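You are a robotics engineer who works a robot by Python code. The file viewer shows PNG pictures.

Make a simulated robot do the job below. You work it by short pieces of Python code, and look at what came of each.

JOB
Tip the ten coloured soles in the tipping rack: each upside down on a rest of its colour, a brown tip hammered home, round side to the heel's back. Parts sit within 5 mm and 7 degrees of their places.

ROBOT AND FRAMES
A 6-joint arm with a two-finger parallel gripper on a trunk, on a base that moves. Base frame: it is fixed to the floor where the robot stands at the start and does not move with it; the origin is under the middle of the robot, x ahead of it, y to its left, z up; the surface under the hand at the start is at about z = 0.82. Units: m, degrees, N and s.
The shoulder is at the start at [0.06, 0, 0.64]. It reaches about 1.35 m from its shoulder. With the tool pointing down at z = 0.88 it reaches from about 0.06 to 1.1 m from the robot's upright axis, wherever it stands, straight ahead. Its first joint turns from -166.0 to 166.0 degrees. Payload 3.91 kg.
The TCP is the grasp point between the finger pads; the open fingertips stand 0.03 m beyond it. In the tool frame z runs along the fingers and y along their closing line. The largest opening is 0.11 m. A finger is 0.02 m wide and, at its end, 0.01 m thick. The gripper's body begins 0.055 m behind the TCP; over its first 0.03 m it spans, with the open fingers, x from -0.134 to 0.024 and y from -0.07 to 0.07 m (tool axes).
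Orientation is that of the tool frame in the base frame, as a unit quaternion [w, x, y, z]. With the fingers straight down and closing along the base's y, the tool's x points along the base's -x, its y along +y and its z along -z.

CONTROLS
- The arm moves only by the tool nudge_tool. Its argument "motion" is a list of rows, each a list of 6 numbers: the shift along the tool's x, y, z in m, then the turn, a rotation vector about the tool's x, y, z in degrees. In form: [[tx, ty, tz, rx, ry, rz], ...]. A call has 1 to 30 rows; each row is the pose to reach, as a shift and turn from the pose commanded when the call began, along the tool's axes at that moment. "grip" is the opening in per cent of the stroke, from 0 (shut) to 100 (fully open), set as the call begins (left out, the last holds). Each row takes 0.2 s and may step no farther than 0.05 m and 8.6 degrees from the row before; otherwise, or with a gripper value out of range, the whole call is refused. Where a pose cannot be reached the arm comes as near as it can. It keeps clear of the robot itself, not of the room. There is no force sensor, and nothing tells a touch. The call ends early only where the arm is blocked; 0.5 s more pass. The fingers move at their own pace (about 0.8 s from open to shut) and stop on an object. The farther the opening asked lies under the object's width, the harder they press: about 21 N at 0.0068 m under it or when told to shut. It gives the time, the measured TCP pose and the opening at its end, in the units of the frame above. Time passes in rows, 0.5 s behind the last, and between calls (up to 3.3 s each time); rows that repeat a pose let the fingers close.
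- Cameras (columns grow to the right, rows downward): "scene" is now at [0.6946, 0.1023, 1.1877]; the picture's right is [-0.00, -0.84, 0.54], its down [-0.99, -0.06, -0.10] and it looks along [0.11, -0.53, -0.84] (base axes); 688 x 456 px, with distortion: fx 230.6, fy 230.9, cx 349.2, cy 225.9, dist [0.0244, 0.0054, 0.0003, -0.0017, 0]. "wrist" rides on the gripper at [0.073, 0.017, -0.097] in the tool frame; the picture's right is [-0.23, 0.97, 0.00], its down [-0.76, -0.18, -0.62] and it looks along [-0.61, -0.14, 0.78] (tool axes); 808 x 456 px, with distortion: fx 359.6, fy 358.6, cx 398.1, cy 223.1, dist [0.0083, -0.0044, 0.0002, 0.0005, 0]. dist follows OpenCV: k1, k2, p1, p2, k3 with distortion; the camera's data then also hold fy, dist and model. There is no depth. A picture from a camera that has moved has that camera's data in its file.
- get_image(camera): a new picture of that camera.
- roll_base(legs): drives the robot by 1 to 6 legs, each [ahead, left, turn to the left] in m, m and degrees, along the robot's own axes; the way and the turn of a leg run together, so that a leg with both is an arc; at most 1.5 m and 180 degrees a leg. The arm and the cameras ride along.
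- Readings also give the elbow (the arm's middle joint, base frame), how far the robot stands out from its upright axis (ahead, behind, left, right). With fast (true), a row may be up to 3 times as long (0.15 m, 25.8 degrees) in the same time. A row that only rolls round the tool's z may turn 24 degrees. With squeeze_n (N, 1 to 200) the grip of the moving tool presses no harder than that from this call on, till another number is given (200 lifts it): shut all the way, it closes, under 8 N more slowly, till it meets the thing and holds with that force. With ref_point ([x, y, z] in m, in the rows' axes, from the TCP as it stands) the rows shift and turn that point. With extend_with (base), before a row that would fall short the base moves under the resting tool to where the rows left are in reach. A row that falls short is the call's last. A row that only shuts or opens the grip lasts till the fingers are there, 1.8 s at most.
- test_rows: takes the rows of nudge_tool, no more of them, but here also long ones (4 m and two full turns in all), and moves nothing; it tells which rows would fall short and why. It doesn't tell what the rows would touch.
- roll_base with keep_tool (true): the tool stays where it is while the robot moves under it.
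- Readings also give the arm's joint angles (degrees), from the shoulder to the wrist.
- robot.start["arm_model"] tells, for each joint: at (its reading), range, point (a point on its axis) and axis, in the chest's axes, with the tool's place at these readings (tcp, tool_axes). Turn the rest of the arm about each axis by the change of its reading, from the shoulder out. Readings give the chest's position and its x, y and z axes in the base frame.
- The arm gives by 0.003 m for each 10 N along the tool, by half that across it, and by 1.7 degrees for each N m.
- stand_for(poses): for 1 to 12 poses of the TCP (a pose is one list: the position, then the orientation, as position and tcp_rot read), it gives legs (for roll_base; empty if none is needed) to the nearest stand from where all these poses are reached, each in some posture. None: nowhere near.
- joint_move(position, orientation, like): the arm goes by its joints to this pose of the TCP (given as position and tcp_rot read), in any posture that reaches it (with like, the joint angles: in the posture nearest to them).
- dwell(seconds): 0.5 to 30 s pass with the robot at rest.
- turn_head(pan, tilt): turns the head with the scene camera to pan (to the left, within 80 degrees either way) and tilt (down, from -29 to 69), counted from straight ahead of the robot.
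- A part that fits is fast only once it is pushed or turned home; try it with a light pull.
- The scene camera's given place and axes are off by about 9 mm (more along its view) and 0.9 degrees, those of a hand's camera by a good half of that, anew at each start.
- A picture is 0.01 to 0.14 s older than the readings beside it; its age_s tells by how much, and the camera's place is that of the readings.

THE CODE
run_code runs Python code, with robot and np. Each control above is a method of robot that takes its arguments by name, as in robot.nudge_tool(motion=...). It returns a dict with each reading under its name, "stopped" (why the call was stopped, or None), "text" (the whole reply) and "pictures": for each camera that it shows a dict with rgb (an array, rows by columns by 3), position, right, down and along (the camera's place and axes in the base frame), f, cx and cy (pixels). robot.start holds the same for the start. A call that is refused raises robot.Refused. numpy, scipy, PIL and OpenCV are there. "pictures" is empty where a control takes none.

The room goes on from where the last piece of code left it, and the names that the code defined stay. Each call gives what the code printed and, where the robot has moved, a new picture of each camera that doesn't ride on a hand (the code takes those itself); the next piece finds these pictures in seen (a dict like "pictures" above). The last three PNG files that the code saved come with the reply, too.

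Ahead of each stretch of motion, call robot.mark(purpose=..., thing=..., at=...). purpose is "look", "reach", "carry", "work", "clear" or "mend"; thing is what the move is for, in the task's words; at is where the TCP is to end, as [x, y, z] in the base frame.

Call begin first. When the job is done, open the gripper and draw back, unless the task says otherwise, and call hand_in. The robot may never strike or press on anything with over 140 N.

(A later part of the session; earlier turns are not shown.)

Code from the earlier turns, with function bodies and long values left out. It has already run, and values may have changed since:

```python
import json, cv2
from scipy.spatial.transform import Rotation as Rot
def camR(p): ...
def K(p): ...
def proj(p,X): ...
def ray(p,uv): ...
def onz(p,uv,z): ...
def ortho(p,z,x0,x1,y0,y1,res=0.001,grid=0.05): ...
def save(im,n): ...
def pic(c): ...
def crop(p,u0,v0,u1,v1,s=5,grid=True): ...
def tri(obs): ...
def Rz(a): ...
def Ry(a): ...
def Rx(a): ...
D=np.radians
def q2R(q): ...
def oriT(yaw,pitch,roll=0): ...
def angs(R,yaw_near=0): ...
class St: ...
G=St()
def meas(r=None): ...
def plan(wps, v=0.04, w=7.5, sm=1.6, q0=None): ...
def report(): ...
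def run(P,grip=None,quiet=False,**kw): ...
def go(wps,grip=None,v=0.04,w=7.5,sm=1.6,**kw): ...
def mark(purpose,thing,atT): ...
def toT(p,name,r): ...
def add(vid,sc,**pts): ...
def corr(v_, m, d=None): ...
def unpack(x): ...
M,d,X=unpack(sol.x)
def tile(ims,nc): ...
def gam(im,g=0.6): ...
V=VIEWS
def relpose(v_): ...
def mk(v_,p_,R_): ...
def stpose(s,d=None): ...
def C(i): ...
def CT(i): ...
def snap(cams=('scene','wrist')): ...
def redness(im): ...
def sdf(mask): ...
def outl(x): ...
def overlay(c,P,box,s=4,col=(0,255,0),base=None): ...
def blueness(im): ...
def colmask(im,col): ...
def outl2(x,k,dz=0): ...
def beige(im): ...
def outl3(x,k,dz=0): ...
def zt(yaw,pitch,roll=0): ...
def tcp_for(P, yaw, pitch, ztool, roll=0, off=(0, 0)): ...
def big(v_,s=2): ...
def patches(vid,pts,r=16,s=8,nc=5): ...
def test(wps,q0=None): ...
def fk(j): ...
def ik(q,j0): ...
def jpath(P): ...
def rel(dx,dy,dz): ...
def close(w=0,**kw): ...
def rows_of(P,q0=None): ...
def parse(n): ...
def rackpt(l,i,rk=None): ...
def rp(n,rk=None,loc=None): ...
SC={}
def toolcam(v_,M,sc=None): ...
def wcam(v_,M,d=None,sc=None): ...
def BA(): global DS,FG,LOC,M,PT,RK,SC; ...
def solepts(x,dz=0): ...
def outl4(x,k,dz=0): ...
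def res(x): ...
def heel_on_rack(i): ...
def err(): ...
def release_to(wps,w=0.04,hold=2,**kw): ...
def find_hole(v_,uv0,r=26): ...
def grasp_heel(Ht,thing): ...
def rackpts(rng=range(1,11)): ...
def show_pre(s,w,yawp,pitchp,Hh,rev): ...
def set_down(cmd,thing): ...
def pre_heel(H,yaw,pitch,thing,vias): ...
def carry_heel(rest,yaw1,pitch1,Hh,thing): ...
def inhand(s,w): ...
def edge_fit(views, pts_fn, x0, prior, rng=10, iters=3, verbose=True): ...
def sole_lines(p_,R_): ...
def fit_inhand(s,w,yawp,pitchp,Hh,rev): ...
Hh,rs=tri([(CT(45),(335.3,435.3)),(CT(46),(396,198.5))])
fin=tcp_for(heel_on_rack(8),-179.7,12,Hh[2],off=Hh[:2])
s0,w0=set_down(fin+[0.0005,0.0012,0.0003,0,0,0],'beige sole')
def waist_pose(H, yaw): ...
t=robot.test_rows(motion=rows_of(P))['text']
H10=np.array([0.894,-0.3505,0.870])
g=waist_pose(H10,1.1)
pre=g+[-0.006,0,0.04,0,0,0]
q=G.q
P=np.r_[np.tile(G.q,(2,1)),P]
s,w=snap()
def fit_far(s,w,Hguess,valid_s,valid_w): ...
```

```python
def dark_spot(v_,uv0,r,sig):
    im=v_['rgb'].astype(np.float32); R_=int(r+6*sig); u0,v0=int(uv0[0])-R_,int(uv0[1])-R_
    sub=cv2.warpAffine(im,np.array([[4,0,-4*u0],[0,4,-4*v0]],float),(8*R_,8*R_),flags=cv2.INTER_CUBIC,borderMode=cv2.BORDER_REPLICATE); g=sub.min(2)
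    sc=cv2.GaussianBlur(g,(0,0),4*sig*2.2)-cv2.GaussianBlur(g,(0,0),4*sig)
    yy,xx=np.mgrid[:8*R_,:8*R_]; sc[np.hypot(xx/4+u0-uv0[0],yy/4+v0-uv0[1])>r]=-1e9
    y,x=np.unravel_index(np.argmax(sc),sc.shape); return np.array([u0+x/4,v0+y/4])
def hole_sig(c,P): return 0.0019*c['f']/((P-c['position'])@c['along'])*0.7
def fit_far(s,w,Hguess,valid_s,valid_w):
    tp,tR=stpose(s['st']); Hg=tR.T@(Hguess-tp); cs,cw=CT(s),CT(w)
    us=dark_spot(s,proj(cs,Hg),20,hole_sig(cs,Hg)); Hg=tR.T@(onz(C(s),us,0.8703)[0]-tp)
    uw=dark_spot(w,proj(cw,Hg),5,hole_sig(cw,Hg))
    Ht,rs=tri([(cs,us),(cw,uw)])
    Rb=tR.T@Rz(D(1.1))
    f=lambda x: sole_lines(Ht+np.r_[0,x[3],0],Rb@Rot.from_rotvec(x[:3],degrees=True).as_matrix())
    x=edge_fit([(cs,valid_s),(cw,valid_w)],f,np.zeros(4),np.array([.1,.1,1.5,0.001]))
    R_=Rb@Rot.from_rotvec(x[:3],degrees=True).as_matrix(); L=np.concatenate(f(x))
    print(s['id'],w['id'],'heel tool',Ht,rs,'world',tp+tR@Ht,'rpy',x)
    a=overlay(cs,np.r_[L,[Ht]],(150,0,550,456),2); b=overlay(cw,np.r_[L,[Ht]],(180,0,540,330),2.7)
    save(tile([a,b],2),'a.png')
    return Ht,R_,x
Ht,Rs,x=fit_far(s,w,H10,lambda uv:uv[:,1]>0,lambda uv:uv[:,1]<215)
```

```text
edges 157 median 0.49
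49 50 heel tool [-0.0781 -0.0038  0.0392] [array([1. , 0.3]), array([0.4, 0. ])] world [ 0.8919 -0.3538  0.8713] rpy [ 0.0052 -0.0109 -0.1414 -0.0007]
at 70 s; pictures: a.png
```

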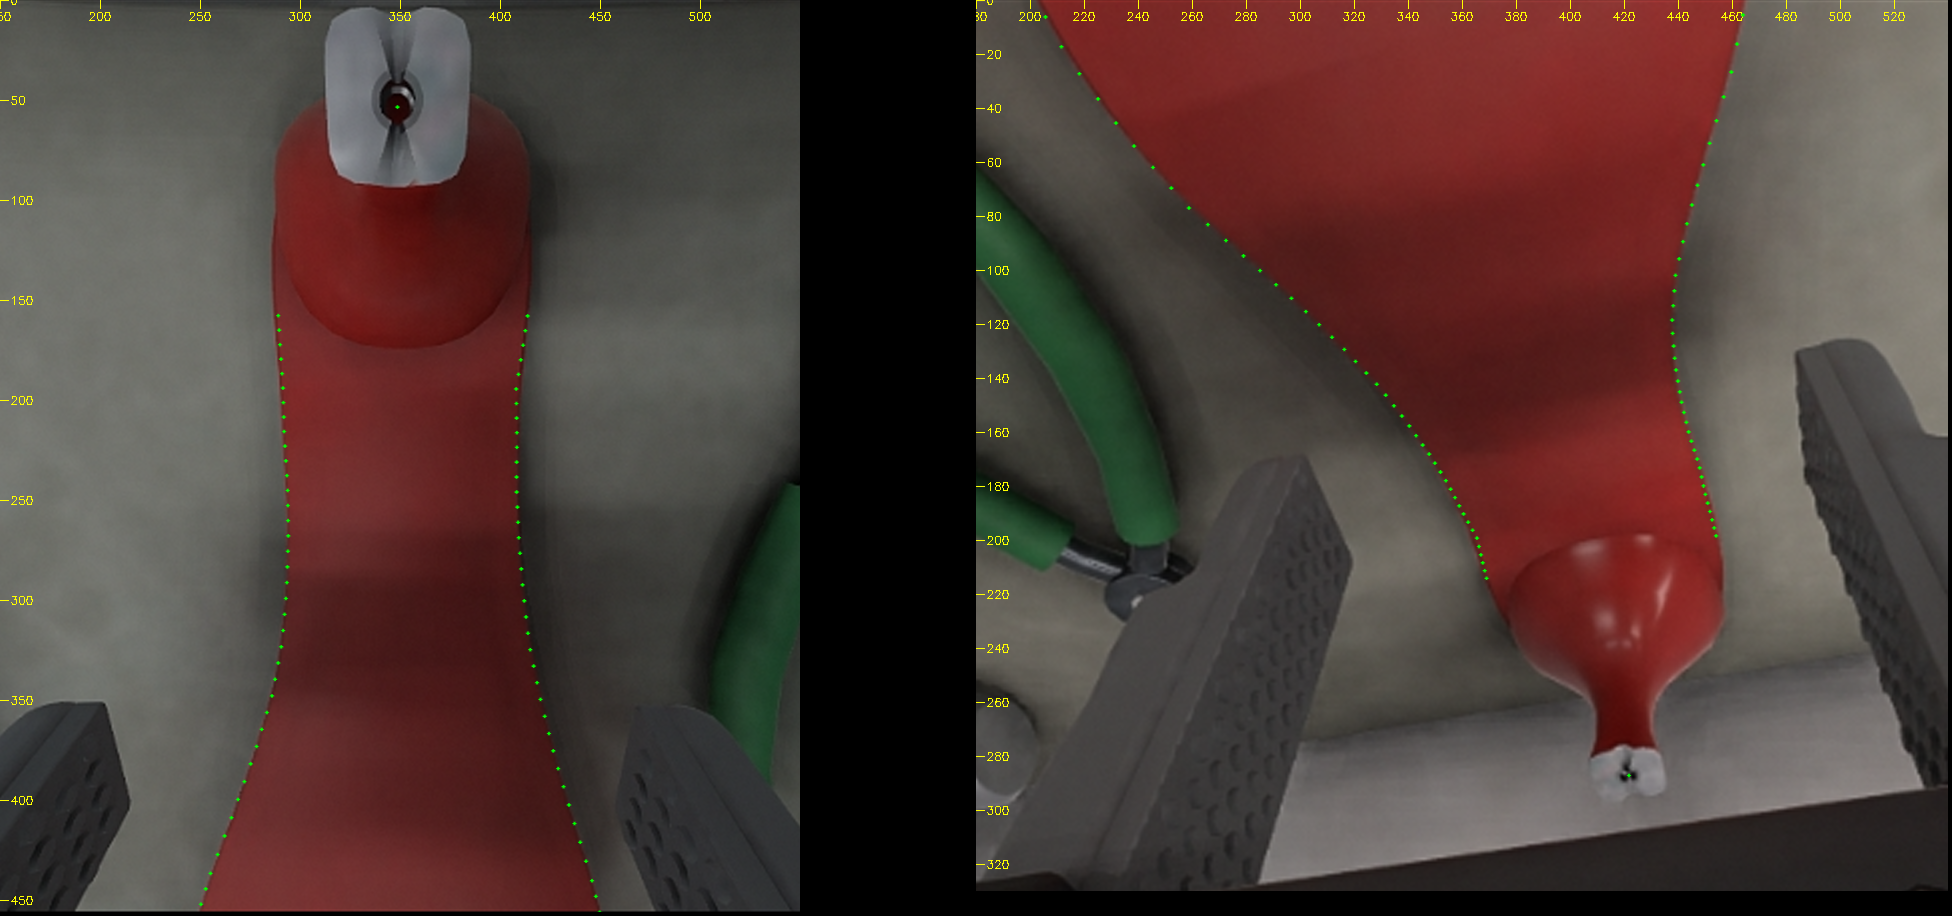

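```python
g0=waist_pose(np.array([0,0,0.8706]),0); HW=oriT(0,12).T@(np.array([0,0,0.8706])-g0[:3]); print('heel in tool wanted',HW)
def grasp_waist(Ht,x,thing):
    d=Ht-HW; d[1]+=x[3]-0.0003-0.073*D(x[2]+1.1-meas_yaw())
    g=rel(*d); mark('reach',thing,g)
    go([g],v=0.02,sm=1.2); close()
    s,w=snap(); SC[s['id']]=SC[7].copy(); return s,w
def meas_yaw(): return angs(meas()[1],G.q[3])[0]
def fit_held(s,w,show='a.png'):
    cs,cw=CT(s),CT(w); Rb=oriT(0,12).T
    f=lambda x: sole_lines(HW+Rb@x[3:]+Rb@(np.eye(3)-Rot.from_rotvec(x[:3],degrees=True).as_matrix())@np.array([-0.073,0,-0.037]),Rb@Rot.from_rotvec(x[:3],degrees=True).as_matrix())
    x=edge_fit([(cs,lambda uv:uv[:,1]<325),(cw,lambda uv:uv[:,1]<118)],f,np.zeros(6),np.array([1,1.5,1.5,.002,.002,.002]),rng=14,iters=4)
    Rr=Rot.from_rotvec(x[:3],degrees=True).as_matrix(); Hh=HW+Rb@x[3:]+Rb@(np.eye(3)-Rr)@np.array([-0.073,0,-0.037])
    print(s['id'],w['id'],'held: rpy',x[:3],'shift mm',x[3:]*1e3,'heel',Hh); L=np.concatenate(f(x))
    if show: save(tile([overlay(cs,L,(100,0,600,456),1.8),overlay(cw,L,(130,0,600,330),2.2)],2),show)
    return Hh,Rb@Rr,x
s0,w0=grasp_waist(Ht,x,'red sole'); fit_held(s0,w0,'a.png')
assert 0.04<G.last['grip_width']<0.055
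mark('carry','red sole',heel_on_rack(10))
go([G.q+[-0.015,0,0.05,0,0,0]],v=0.025,sm=1.2)
s,w=snap(); SC[s['id']]=SC[7].copy(); Hh,Rh,xh=fit_held(s,w,'b.png')
```

```text
heel in tool wanted [-0.0809  0.      0.0003]
t 71.4 at [ 0.8139 -0.3561  0.8551] [ 1.2 12.   0. ] err mm [-0.3  0.3 -0.3] deg [ 0.1 -0.   0. ] grip 0.0676 j [46.8, 21.9, 0.0, 84.7, 6.5, 62.8, -31.4] stop None
t 72.3 at [ 0.8139 -0.3559  0.8553] [ 1.2 11.8 -0. ] err mm [-0.2  0.5 -0.1] deg [ 0.1 -0.2 -0. ] grip 0.0532 j [46.8, 22.0, 0.0, 84.6, 6.5, 62.9, -31.4] stop None
edges 49 median 0.28
51 52 held: rpy [ 0.0684 -1.1532 -0.2067] shift mm [ 0.351   0.0829 -0.1087] heel [-0.0808 -0.0002 -0.0011]
t 75.0 at [ 0.7964 -0.3561  0.9051] [ 1.  12.1  0.2] err mm [-2.7  0.3 -0.3] deg [-0.1  0.1  0.2] grip 0.0002 j [47.4, 19.7, 0.0, 82.8, 6.6, 67.0, -31.6] stop None
edges 15 median 0.96
53 54 held: rpy [0.1898 0.034  0.8399] shift mm [12.1685  3.5927 -0.2411] heel [-0.0928  0.0045  0.0031]
at 75 s; pictures: scene
```

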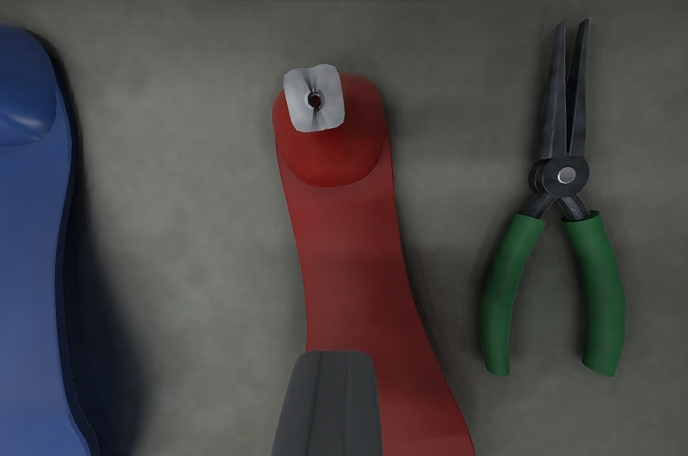

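```python
save(gam(tile([V[51]['rgb'],V[52]['rgb'],V[53]['rgb'],V[54]['rgb']],2),0.8),'m1.png')
save(gam(tile([crop(V[51],180,280,500,456,4),crop(V[52],260,60,540,236,4)],1),0.7),'m2.png')
```

```text
at 75 s; pictures: m1.png, m2.png
```

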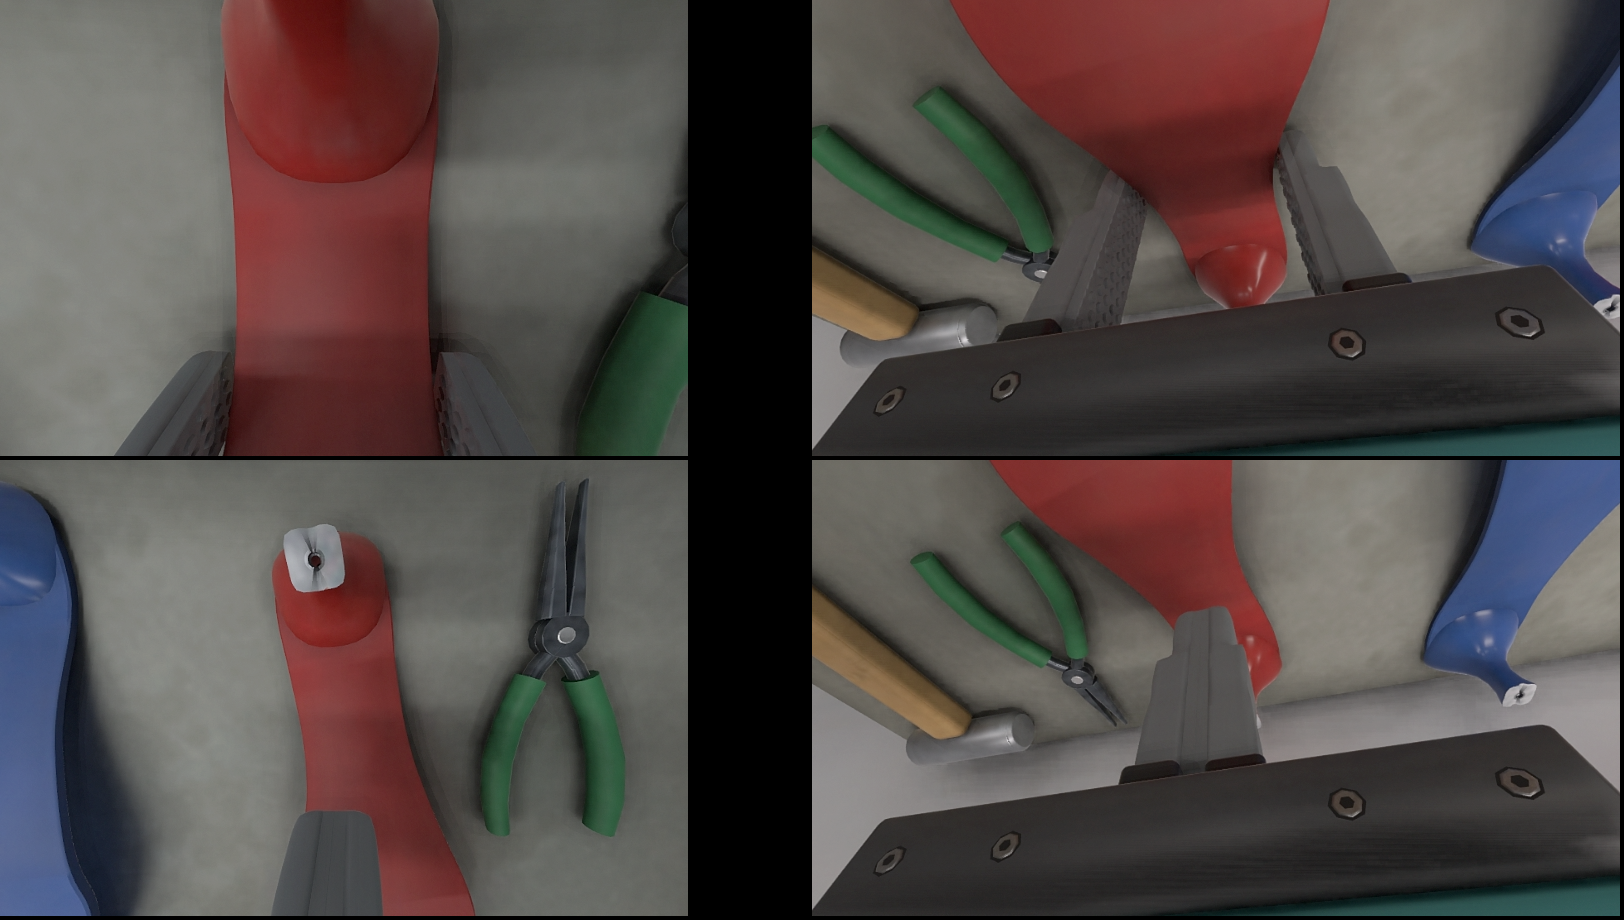

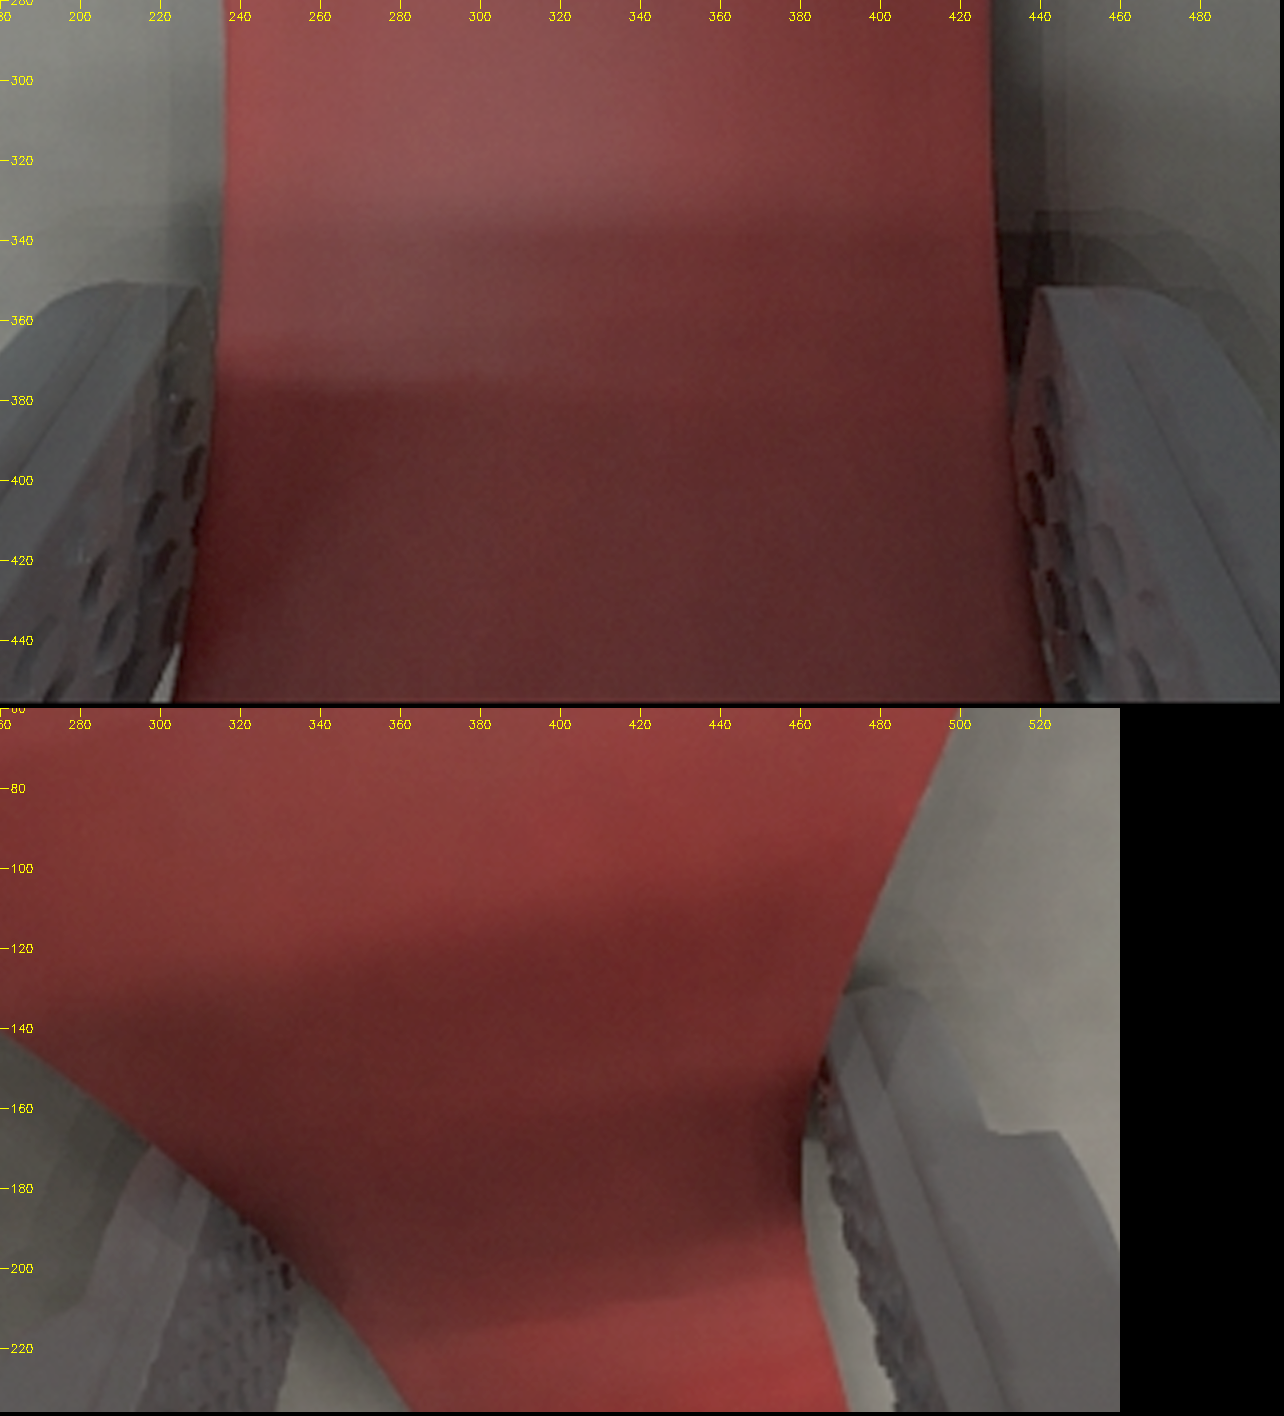

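```python
def fit_table(s,w,us,yaw0,vs,vw,name):
    cs,cw=C(s),C(w); H=onz(cs,us,0.8708)[0]
    f=lambda x: sole_lines(H+np.r_[0,x[1],0],Rz(D(x[0])))
    x=edge_fit([(cs,vs),(cw,vw)],f,np.array([yaw0,0.]),np.array([3,0.001]),rng=12); L=np.concatenate(f(x))
    save(tile([overlay(cs,np.r_[L,[H]],(150,0,550,456),2),overlay(cw,np.r_[L,[H]],(150,0,540,330),2.5)],2),name)
    return H,x
H10,x=fit_table(V[53],V[54],(314.7,100.5),9,lambda uv:uv[:,1]<340,lambda uv:uv[:,1]<140,'m3.png'); print(H10,x)
def ext():
    r=G.last; h=D(r['robot x, y, heading'][2]); d=np.array([np.cos(h),np.sin(h)])
    return r['stands out'][0]-(np.array(r['position'][:2])-r['robot x, y, heading'][:2])@d
print('ahead of the TCP',ext(),G.last['stands out'],G.q)
```

```text
edges 103 median 0.48
[ 0.8768 -0.3493  0.8708] [10.1901 -0.0004]
ahead of the TCP 0.09942273921737566 [0.736, 0.305, 0.305, 0.656] [ 0.7992 -0.3564  0.9054  1.1    12.      0.    ]
at 75 s; pictures: m3.png
```

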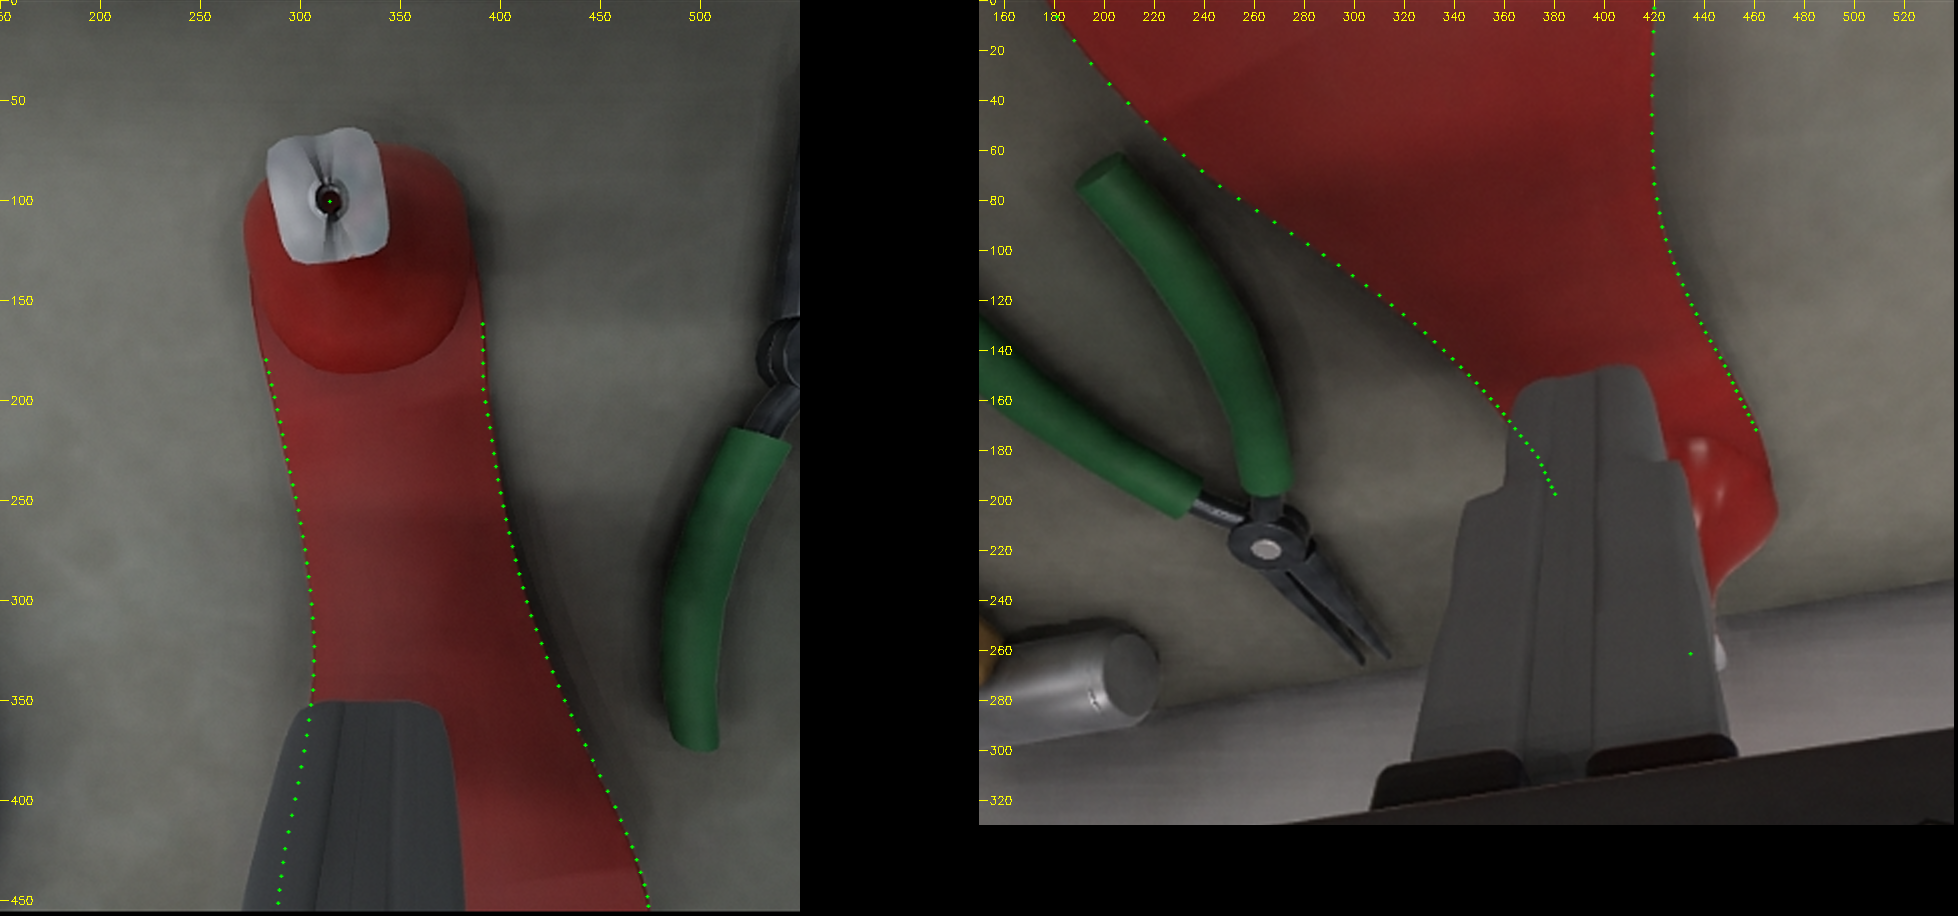

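```python
def look_heel(H,name='h'):
    s,w=snap(); SC[s['id']]=SC[13].copy() if abs(G.q[3])>90 else SC[7].copy()
    tp,tR=meas(); cs,cw=CT(s),CT(w); Hg=tR.T@(H-tp)
    us=dark_spot(s,proj(cs,Hg),18,hole_sig(cs,Hg)); Hg=tR.T@(onz(C(s),us,H[2])[0]-tp)
    uw=dark_spot(w,proj(cw,Hg),6,hole_sig(cw,Hg)*0.8)
    Ht,rs=tri([(cs,us),(cw,uw)]); print(s['id'],w['id'],'heel in tool',Ht,rs,'world',tp+tR@Ht,'ext',round(ext(),4))
    save(tile([s['rgb'],w['rgb']],2),name+'1.png'); save(tile(patches(s['id'],{'h':us},22,8)+patches(w['id'],{'h':uw},22,8),2),name+'2.png')
    return Ht
pre=tcp_for(H10,10.2,45,0.055)
mark('mend','red sole',pre)
go([pre],grip=0.04,w=6)
Ht=look_heel(H10)
```

```text
t 77.0 at [ 0.8376 -0.3557  0.9101] [10.2 45.2  0.1] err mm [-0.9  0.5  0.4] deg [-0.   0.2  0.1] grip 0.0402 j [51.2, 16.9, 0.0, 92.1, 44.1, 43.4, -67.9] stop None
55 56 heel in tool [-0.0005 -0.0001  0.0552] [array([0., 0.]), array([0., 0.])] world [ 0.8765 -0.3488  0.8715] ext 0.0473
at 77 s; pictures: scene, h1.png, h2.png
```

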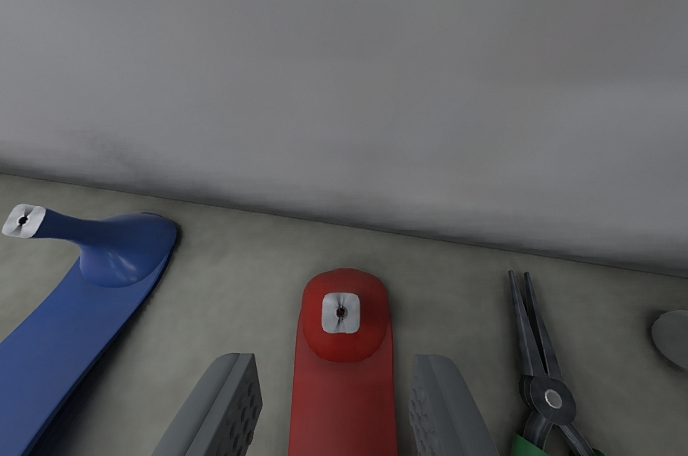

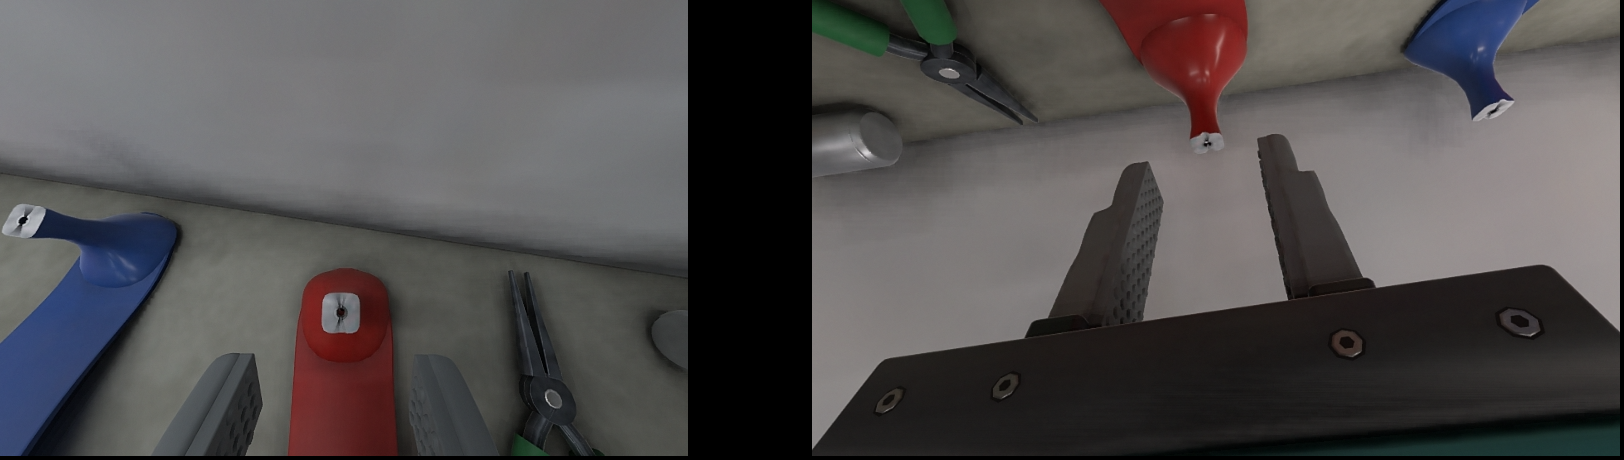

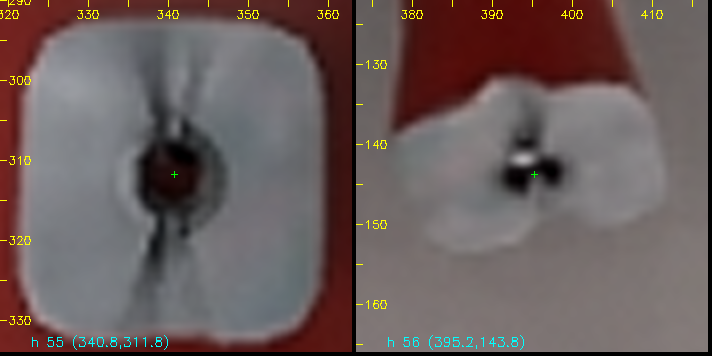

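```python
g=rel(Ht[0],Ht[1],Ht[2]-0.0144); mark('mend','red sole',g)
go([g],v=0.022,sm=1.2); close()
s0,w0=snap(); SC[s0['id']]=SC[7].copy()
assert 0.011<G.last['grip_width']<0.016
mark('carry','red sole',heel_on_rack(10))
go([G.q+[-0.02,0,0.045,0,-3,0]],v=0.025,sm=1.2)
s,w=snap(); SC[s['id']]=SC[7].copy(); print(s['id'],w['id'])
save(tile([s0['rgb'],w0['rgb'],s['rgb'],w['rgb']],2),'h1.png')
save(gam(tile([crop(w,372,172,420,220,8),crop(s,300,412,372,456,8)],2)),'h2.png')
```

```text
t 78.2 at [ 0.8648 -0.3504  0.882 ] [10.3 44.9 -0. ] err mm [-2.4  0.7  0.8] deg [ 0.1 -0.1 -0. ] grip 0.0402 j [49.7, 19.6, 0.0, 91.3, 44.9, 41.1, -68.3] stop None
t 79.1 at [ 0.8658 -0.3508  0.882 ] [10.1 45.   0.2] err mm [-1.4  0.3  0.8] deg [-0.1  0.   0.2] grip 0.0131 j [49.8, 19.7, 0.0, 91.2, 44.9, 41.2, -68.3] stop None
t 80.3 at [ 0.8465 -0.3498  0.9256] [10.2 42.1  0.2] err mm [-0.7  1.4 -0.6] deg [-0.   0.1  0.2] grip 0.0131 j [50.2, 17.4, 0.0, 89.0, 38.1, 46.1, -61.6] stop None
59 60
at 80 s; pictures: scene, h1.png, h2.png
```

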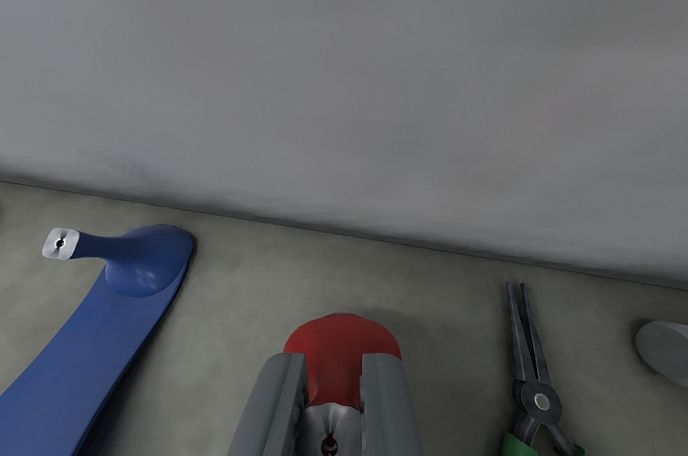

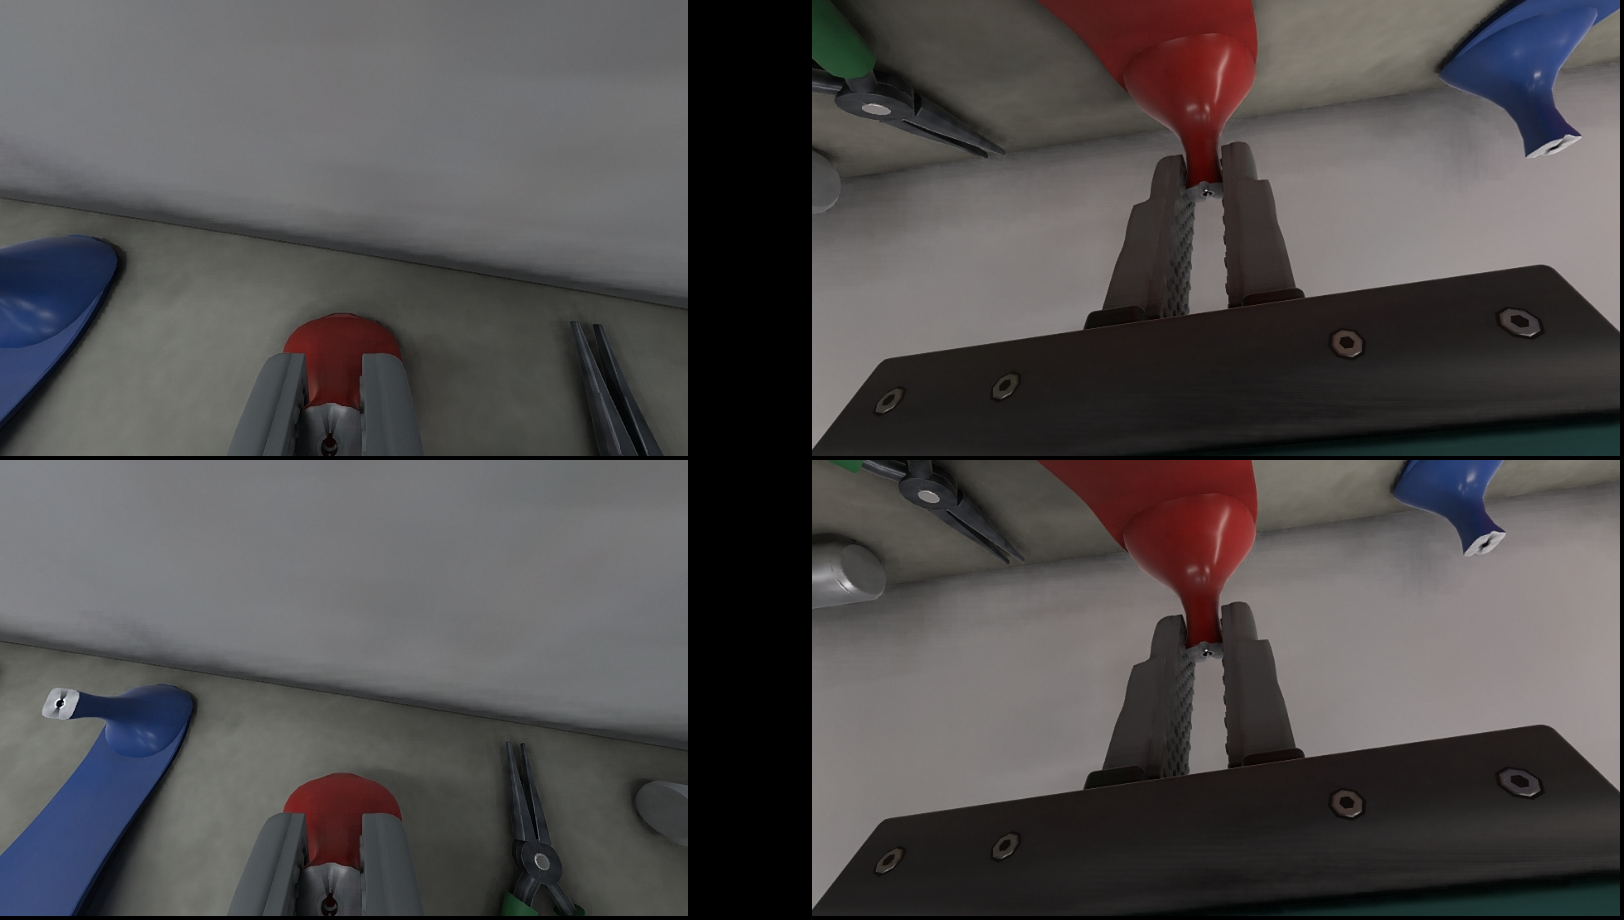

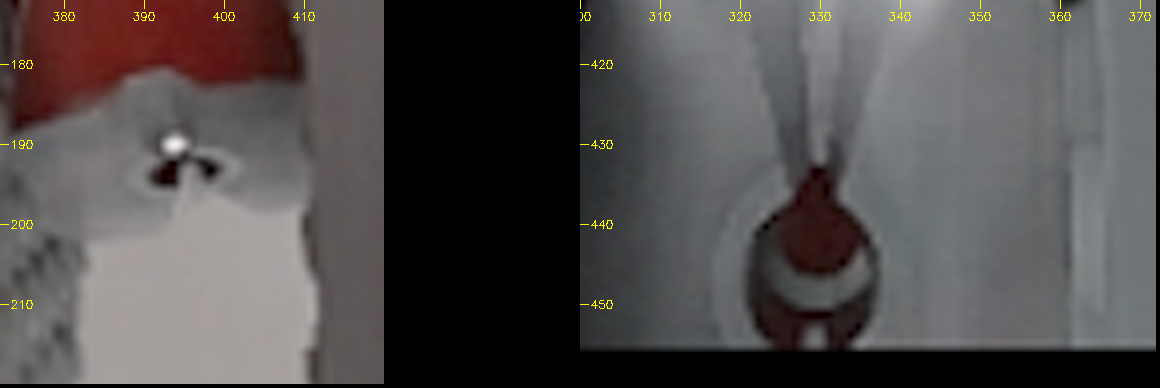

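```python
def finger_row(s):
    c=mk(s,*toolcam(s,M,SC[7])); out=[]; im=s['rgb'].astype(np.float32)
    for sy in (1,-1):
        u,v_=proj(c,np.array([-(0.01+FG[0]),sy*(s['grip']/2+FG[1]),0.03+FG[2]])); cols=slice(int(u)-14,int(u)-7) if sy>0 else slice(int(u)+8,int(u)+15)
        r0=int(v_)-11; pr=im[r0:r0+20,cols].mean(1); g=np.linalg.norm(np.diff(pr,axis=0),axis=1); k=np.argmax(g[1:-1])+1
        out.append(r0+0.5+(g[k-1:k+2]*np.arange(k-1,k+2)).sum()/g[k-1:k+2].sum()-v_)
    return out
for i in (7,11,13,21,25,29,41,55,57,59): print(i,np.round(finger_row(V[i]),1),end=' ')
def set_sc(s):
    sc=(SC[13] if abs(G.q[3])>90 else SC[7]).copy()
    if abs(G.q[3])<=90: sc[0]-=np.clip(np.mean(finger_row(s))-np.mean(finger_row(V[7])),-4,4)*0.000235
    SC[s['id']]=sc
set_sc(V[59]); Hh,rs=tri([(CT(59),(329,447)),(CT(60),(395,193))]); print(Hh,rs)
def carry_far(rest,Hh,pitch1,thing,lift=False):
    fin=tcp_for(heel_on_rack(rest),1.1,pitch1,Hh[2],off=(Hh[0],0)); pre=fin+[-0.002,0,0.03,0,0,0]; q=G.q
    wp=[np.r_[q+[-0.02,0,0.045,0,-3,0],0.028]] if lift else []
    P=plan(wp+[[0.78,q[1]+0.25*(pre[1]-q[1]),0.995,1.1+0.3*(q[3]-1.1),pitch1+2,0],[pre[0]+0.02,pre[1],0.997,1.1,pitch1,0],np.r_[pre,0.03]],sm=1.8)
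    t=robot.test_rows(motion=rows_of(P))['text']; assert t.startswith('every'),t
    mark('carry',thing,fin); run(P)
    s,w=snap(); set_sc(s); print(s['id'],w['id'])
    return fin,s,w
def check_far(s,w,pitchp,Hh):
    cs,cw=CT(s),CT(w); Rb=oriT(0,pitchp).T
    f=lambda x: sole_lines(Hh,Rb@Rot.from_rotvec(x,degrees=True).as_matrix())
    x=edge_fit([(cw,lambda uv:uv[:,1]<90)],f,np.zeros(3),np.array([1.5,0.3,1.0]))
    print('rpy',x,'lateral offset at seat, ball (mm)',[round((Rot.from_rotvec(x,degrees=True).as_matrix()@np.array(a))[1]*1e3,1) for a in ([-0.005,0,-0.048],[-0.15,0,-0.027])])
    for v_,n,sc_ in ((s,'p1.png',2),(w,'p2.png',1.7)):
        H_,W_=v_['rgb'].shape[:2]; box=(0,0,W_,H_)
        o=overlay(C(v_),rackpts(),box,sc_,(255,0,255)); save(overlay(CT(v_),np.concatenate(f(np.zeros(3))),box,sc_,base=o),n)
fin,s,w=carry_far(10,Hh,33,'red sole'); check_far(s,w,45,Hh)
```

```text
7 [-0.5 -0.5] 11 [-0.6 -0.7] 13 [-6.7 -7. ] 21 [-1.6 -1.7] 25 [-1.6 -1.8] 29 [-8.1 -7.7] 41 [-1.6 -1.7] 55 [1.9 1.8] 57 [1.7 1.9] 59 [1.6 1.3] [-0.0001  0.0002  0.0147] [array([0.2, 0. ]), array([ 0.2, -0. ])]
t 83.4 at [ 0.5652 -0.5502  0.9555] [ 1.4 33.1 -0. ] err mm [-1.6 -0.4 -1.1] deg [ 0.3  0.1 -0. ] grip 0.0131 j [74.4, 10.1, 0.0, 93.6, 31.6, 60.4, -68.7] stop None
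61 62
edges 19 median 0.31
rpy [-0.7602  2.4043 -0.2007] lateral offset at seat, ball (mm) [np.float64(-0.6), np.float64(0.2)]
at 83 s; pictures: scene, p1.png, p2.png
```

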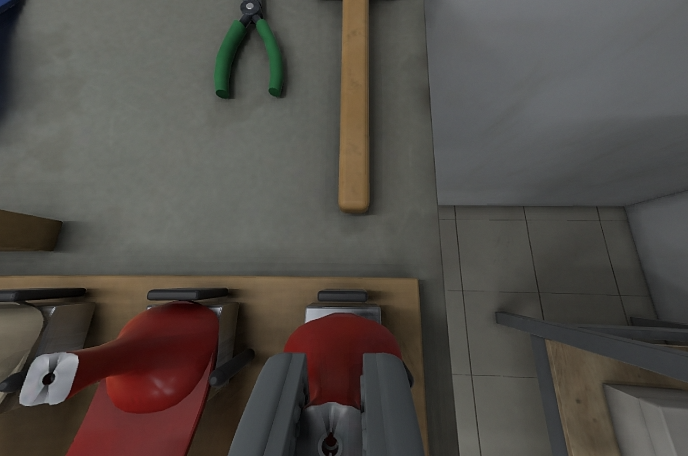

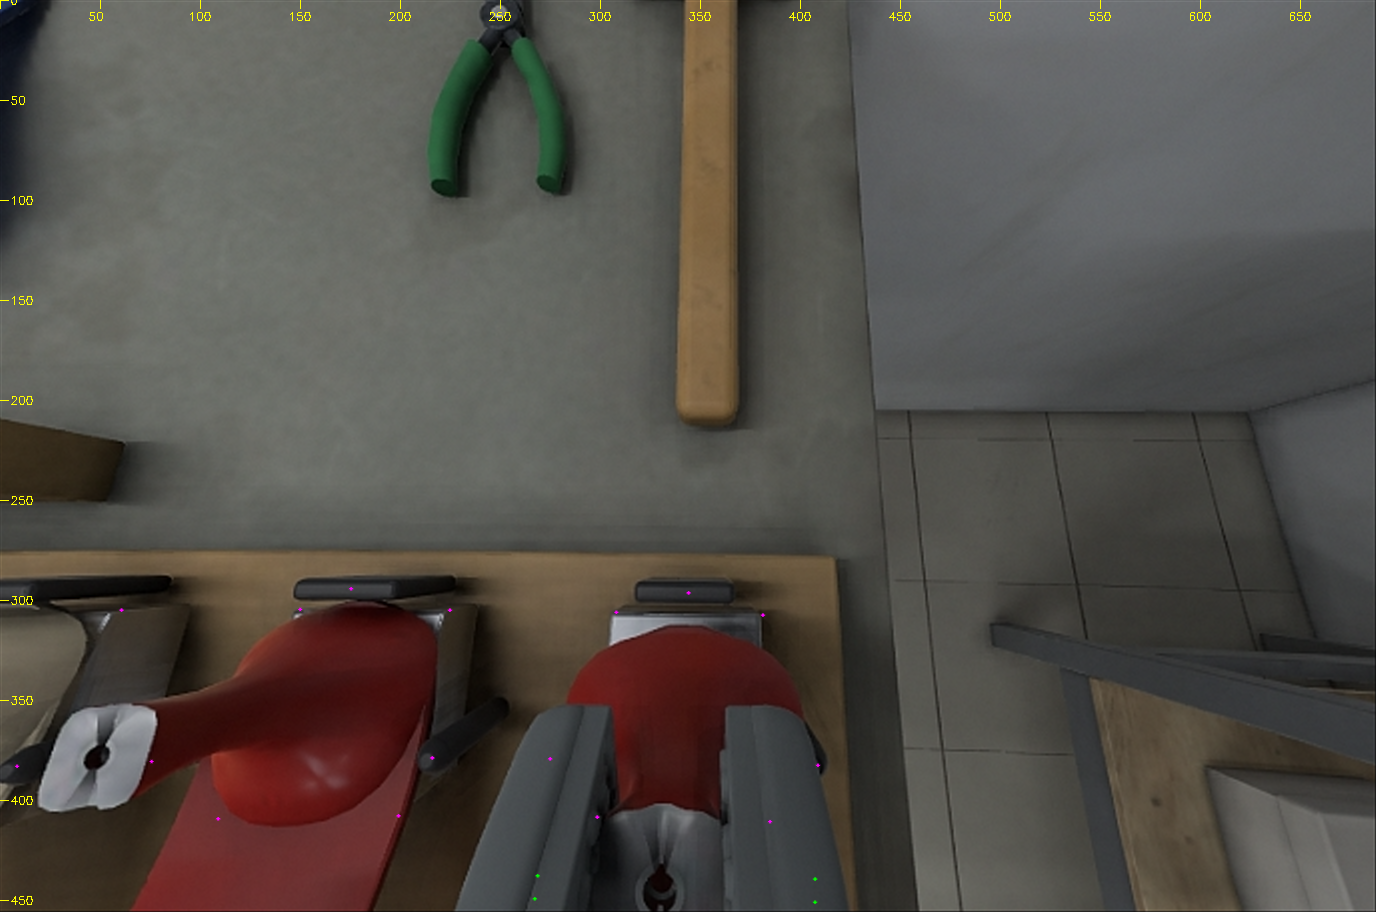

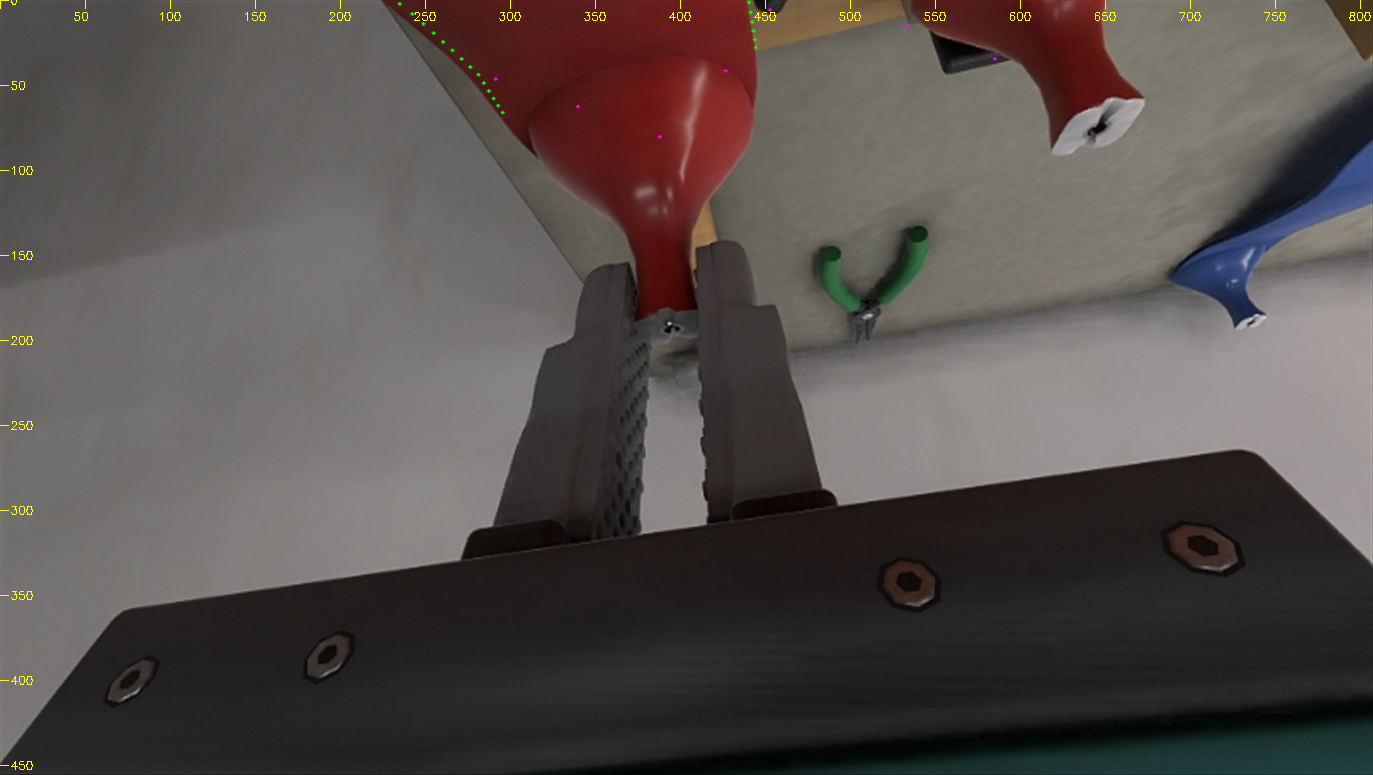

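```python
s0,w0=set_down(fin+[0.001,0.0014,0.0005,-0.1,0,0],'red sole'); set_sc(s0)
save(tile([s0['rgb'],w0['rgb']],2),'p1.png')
def to_far(H,yaw,thing):
    pre=tcp_for(H,yaw,47,0.055); q=G.q
    mark('reach',thing,pre)
    release_to([np.r_[q+[-0.008,0,0.04,0,0,0],0.028],[q[0]+0.03,q[1]+0.12*(pre[1]-q[1]),0.985,1.1,q[4]+2,0],[0.79,pre[1]-0.05*(pre[1]-q[1]),0.97,yaw,46,0],np.r_[pre,0.03]],sm=1.8)
    return look_heel(H)
Ht=to_far(np.r_[PT['h8'][:2],0.8708],0.9,'blue sole')
```

```text
t 84.5 at [ 0.569  -0.5484  0.9269] [ 1.3 32.8 -0.2] err mm [-0.8 -0.1 -0.2] deg [ 0.3 -0.2 -0.2] grip 0.0131 j [74.0, 10.7, 0.0, 95.8, 32.1, 58.0, -70.0] stop None
t 89.0 at [ 0.85   -0.2071  0.9092] [ 1.1 46.6 -0.1] err mm [-0.2  1.1  0.9] deg [ 0.2 -0.4 -0.1] grip 0.0401 j [38.7, 10.6, 0.0, 101.3, 34.1, 27.2, -45.5] stop None
65 66 heel in tool [0.0001 0.0009 0.0559] [array([-0.1, -0. ]), array([-0.1,  0. ])] world [ 0.8906 -0.2056  0.8707] ext 0.0477
at 89 s; pictures: scene, p1.png, h1.png, h2.png
```

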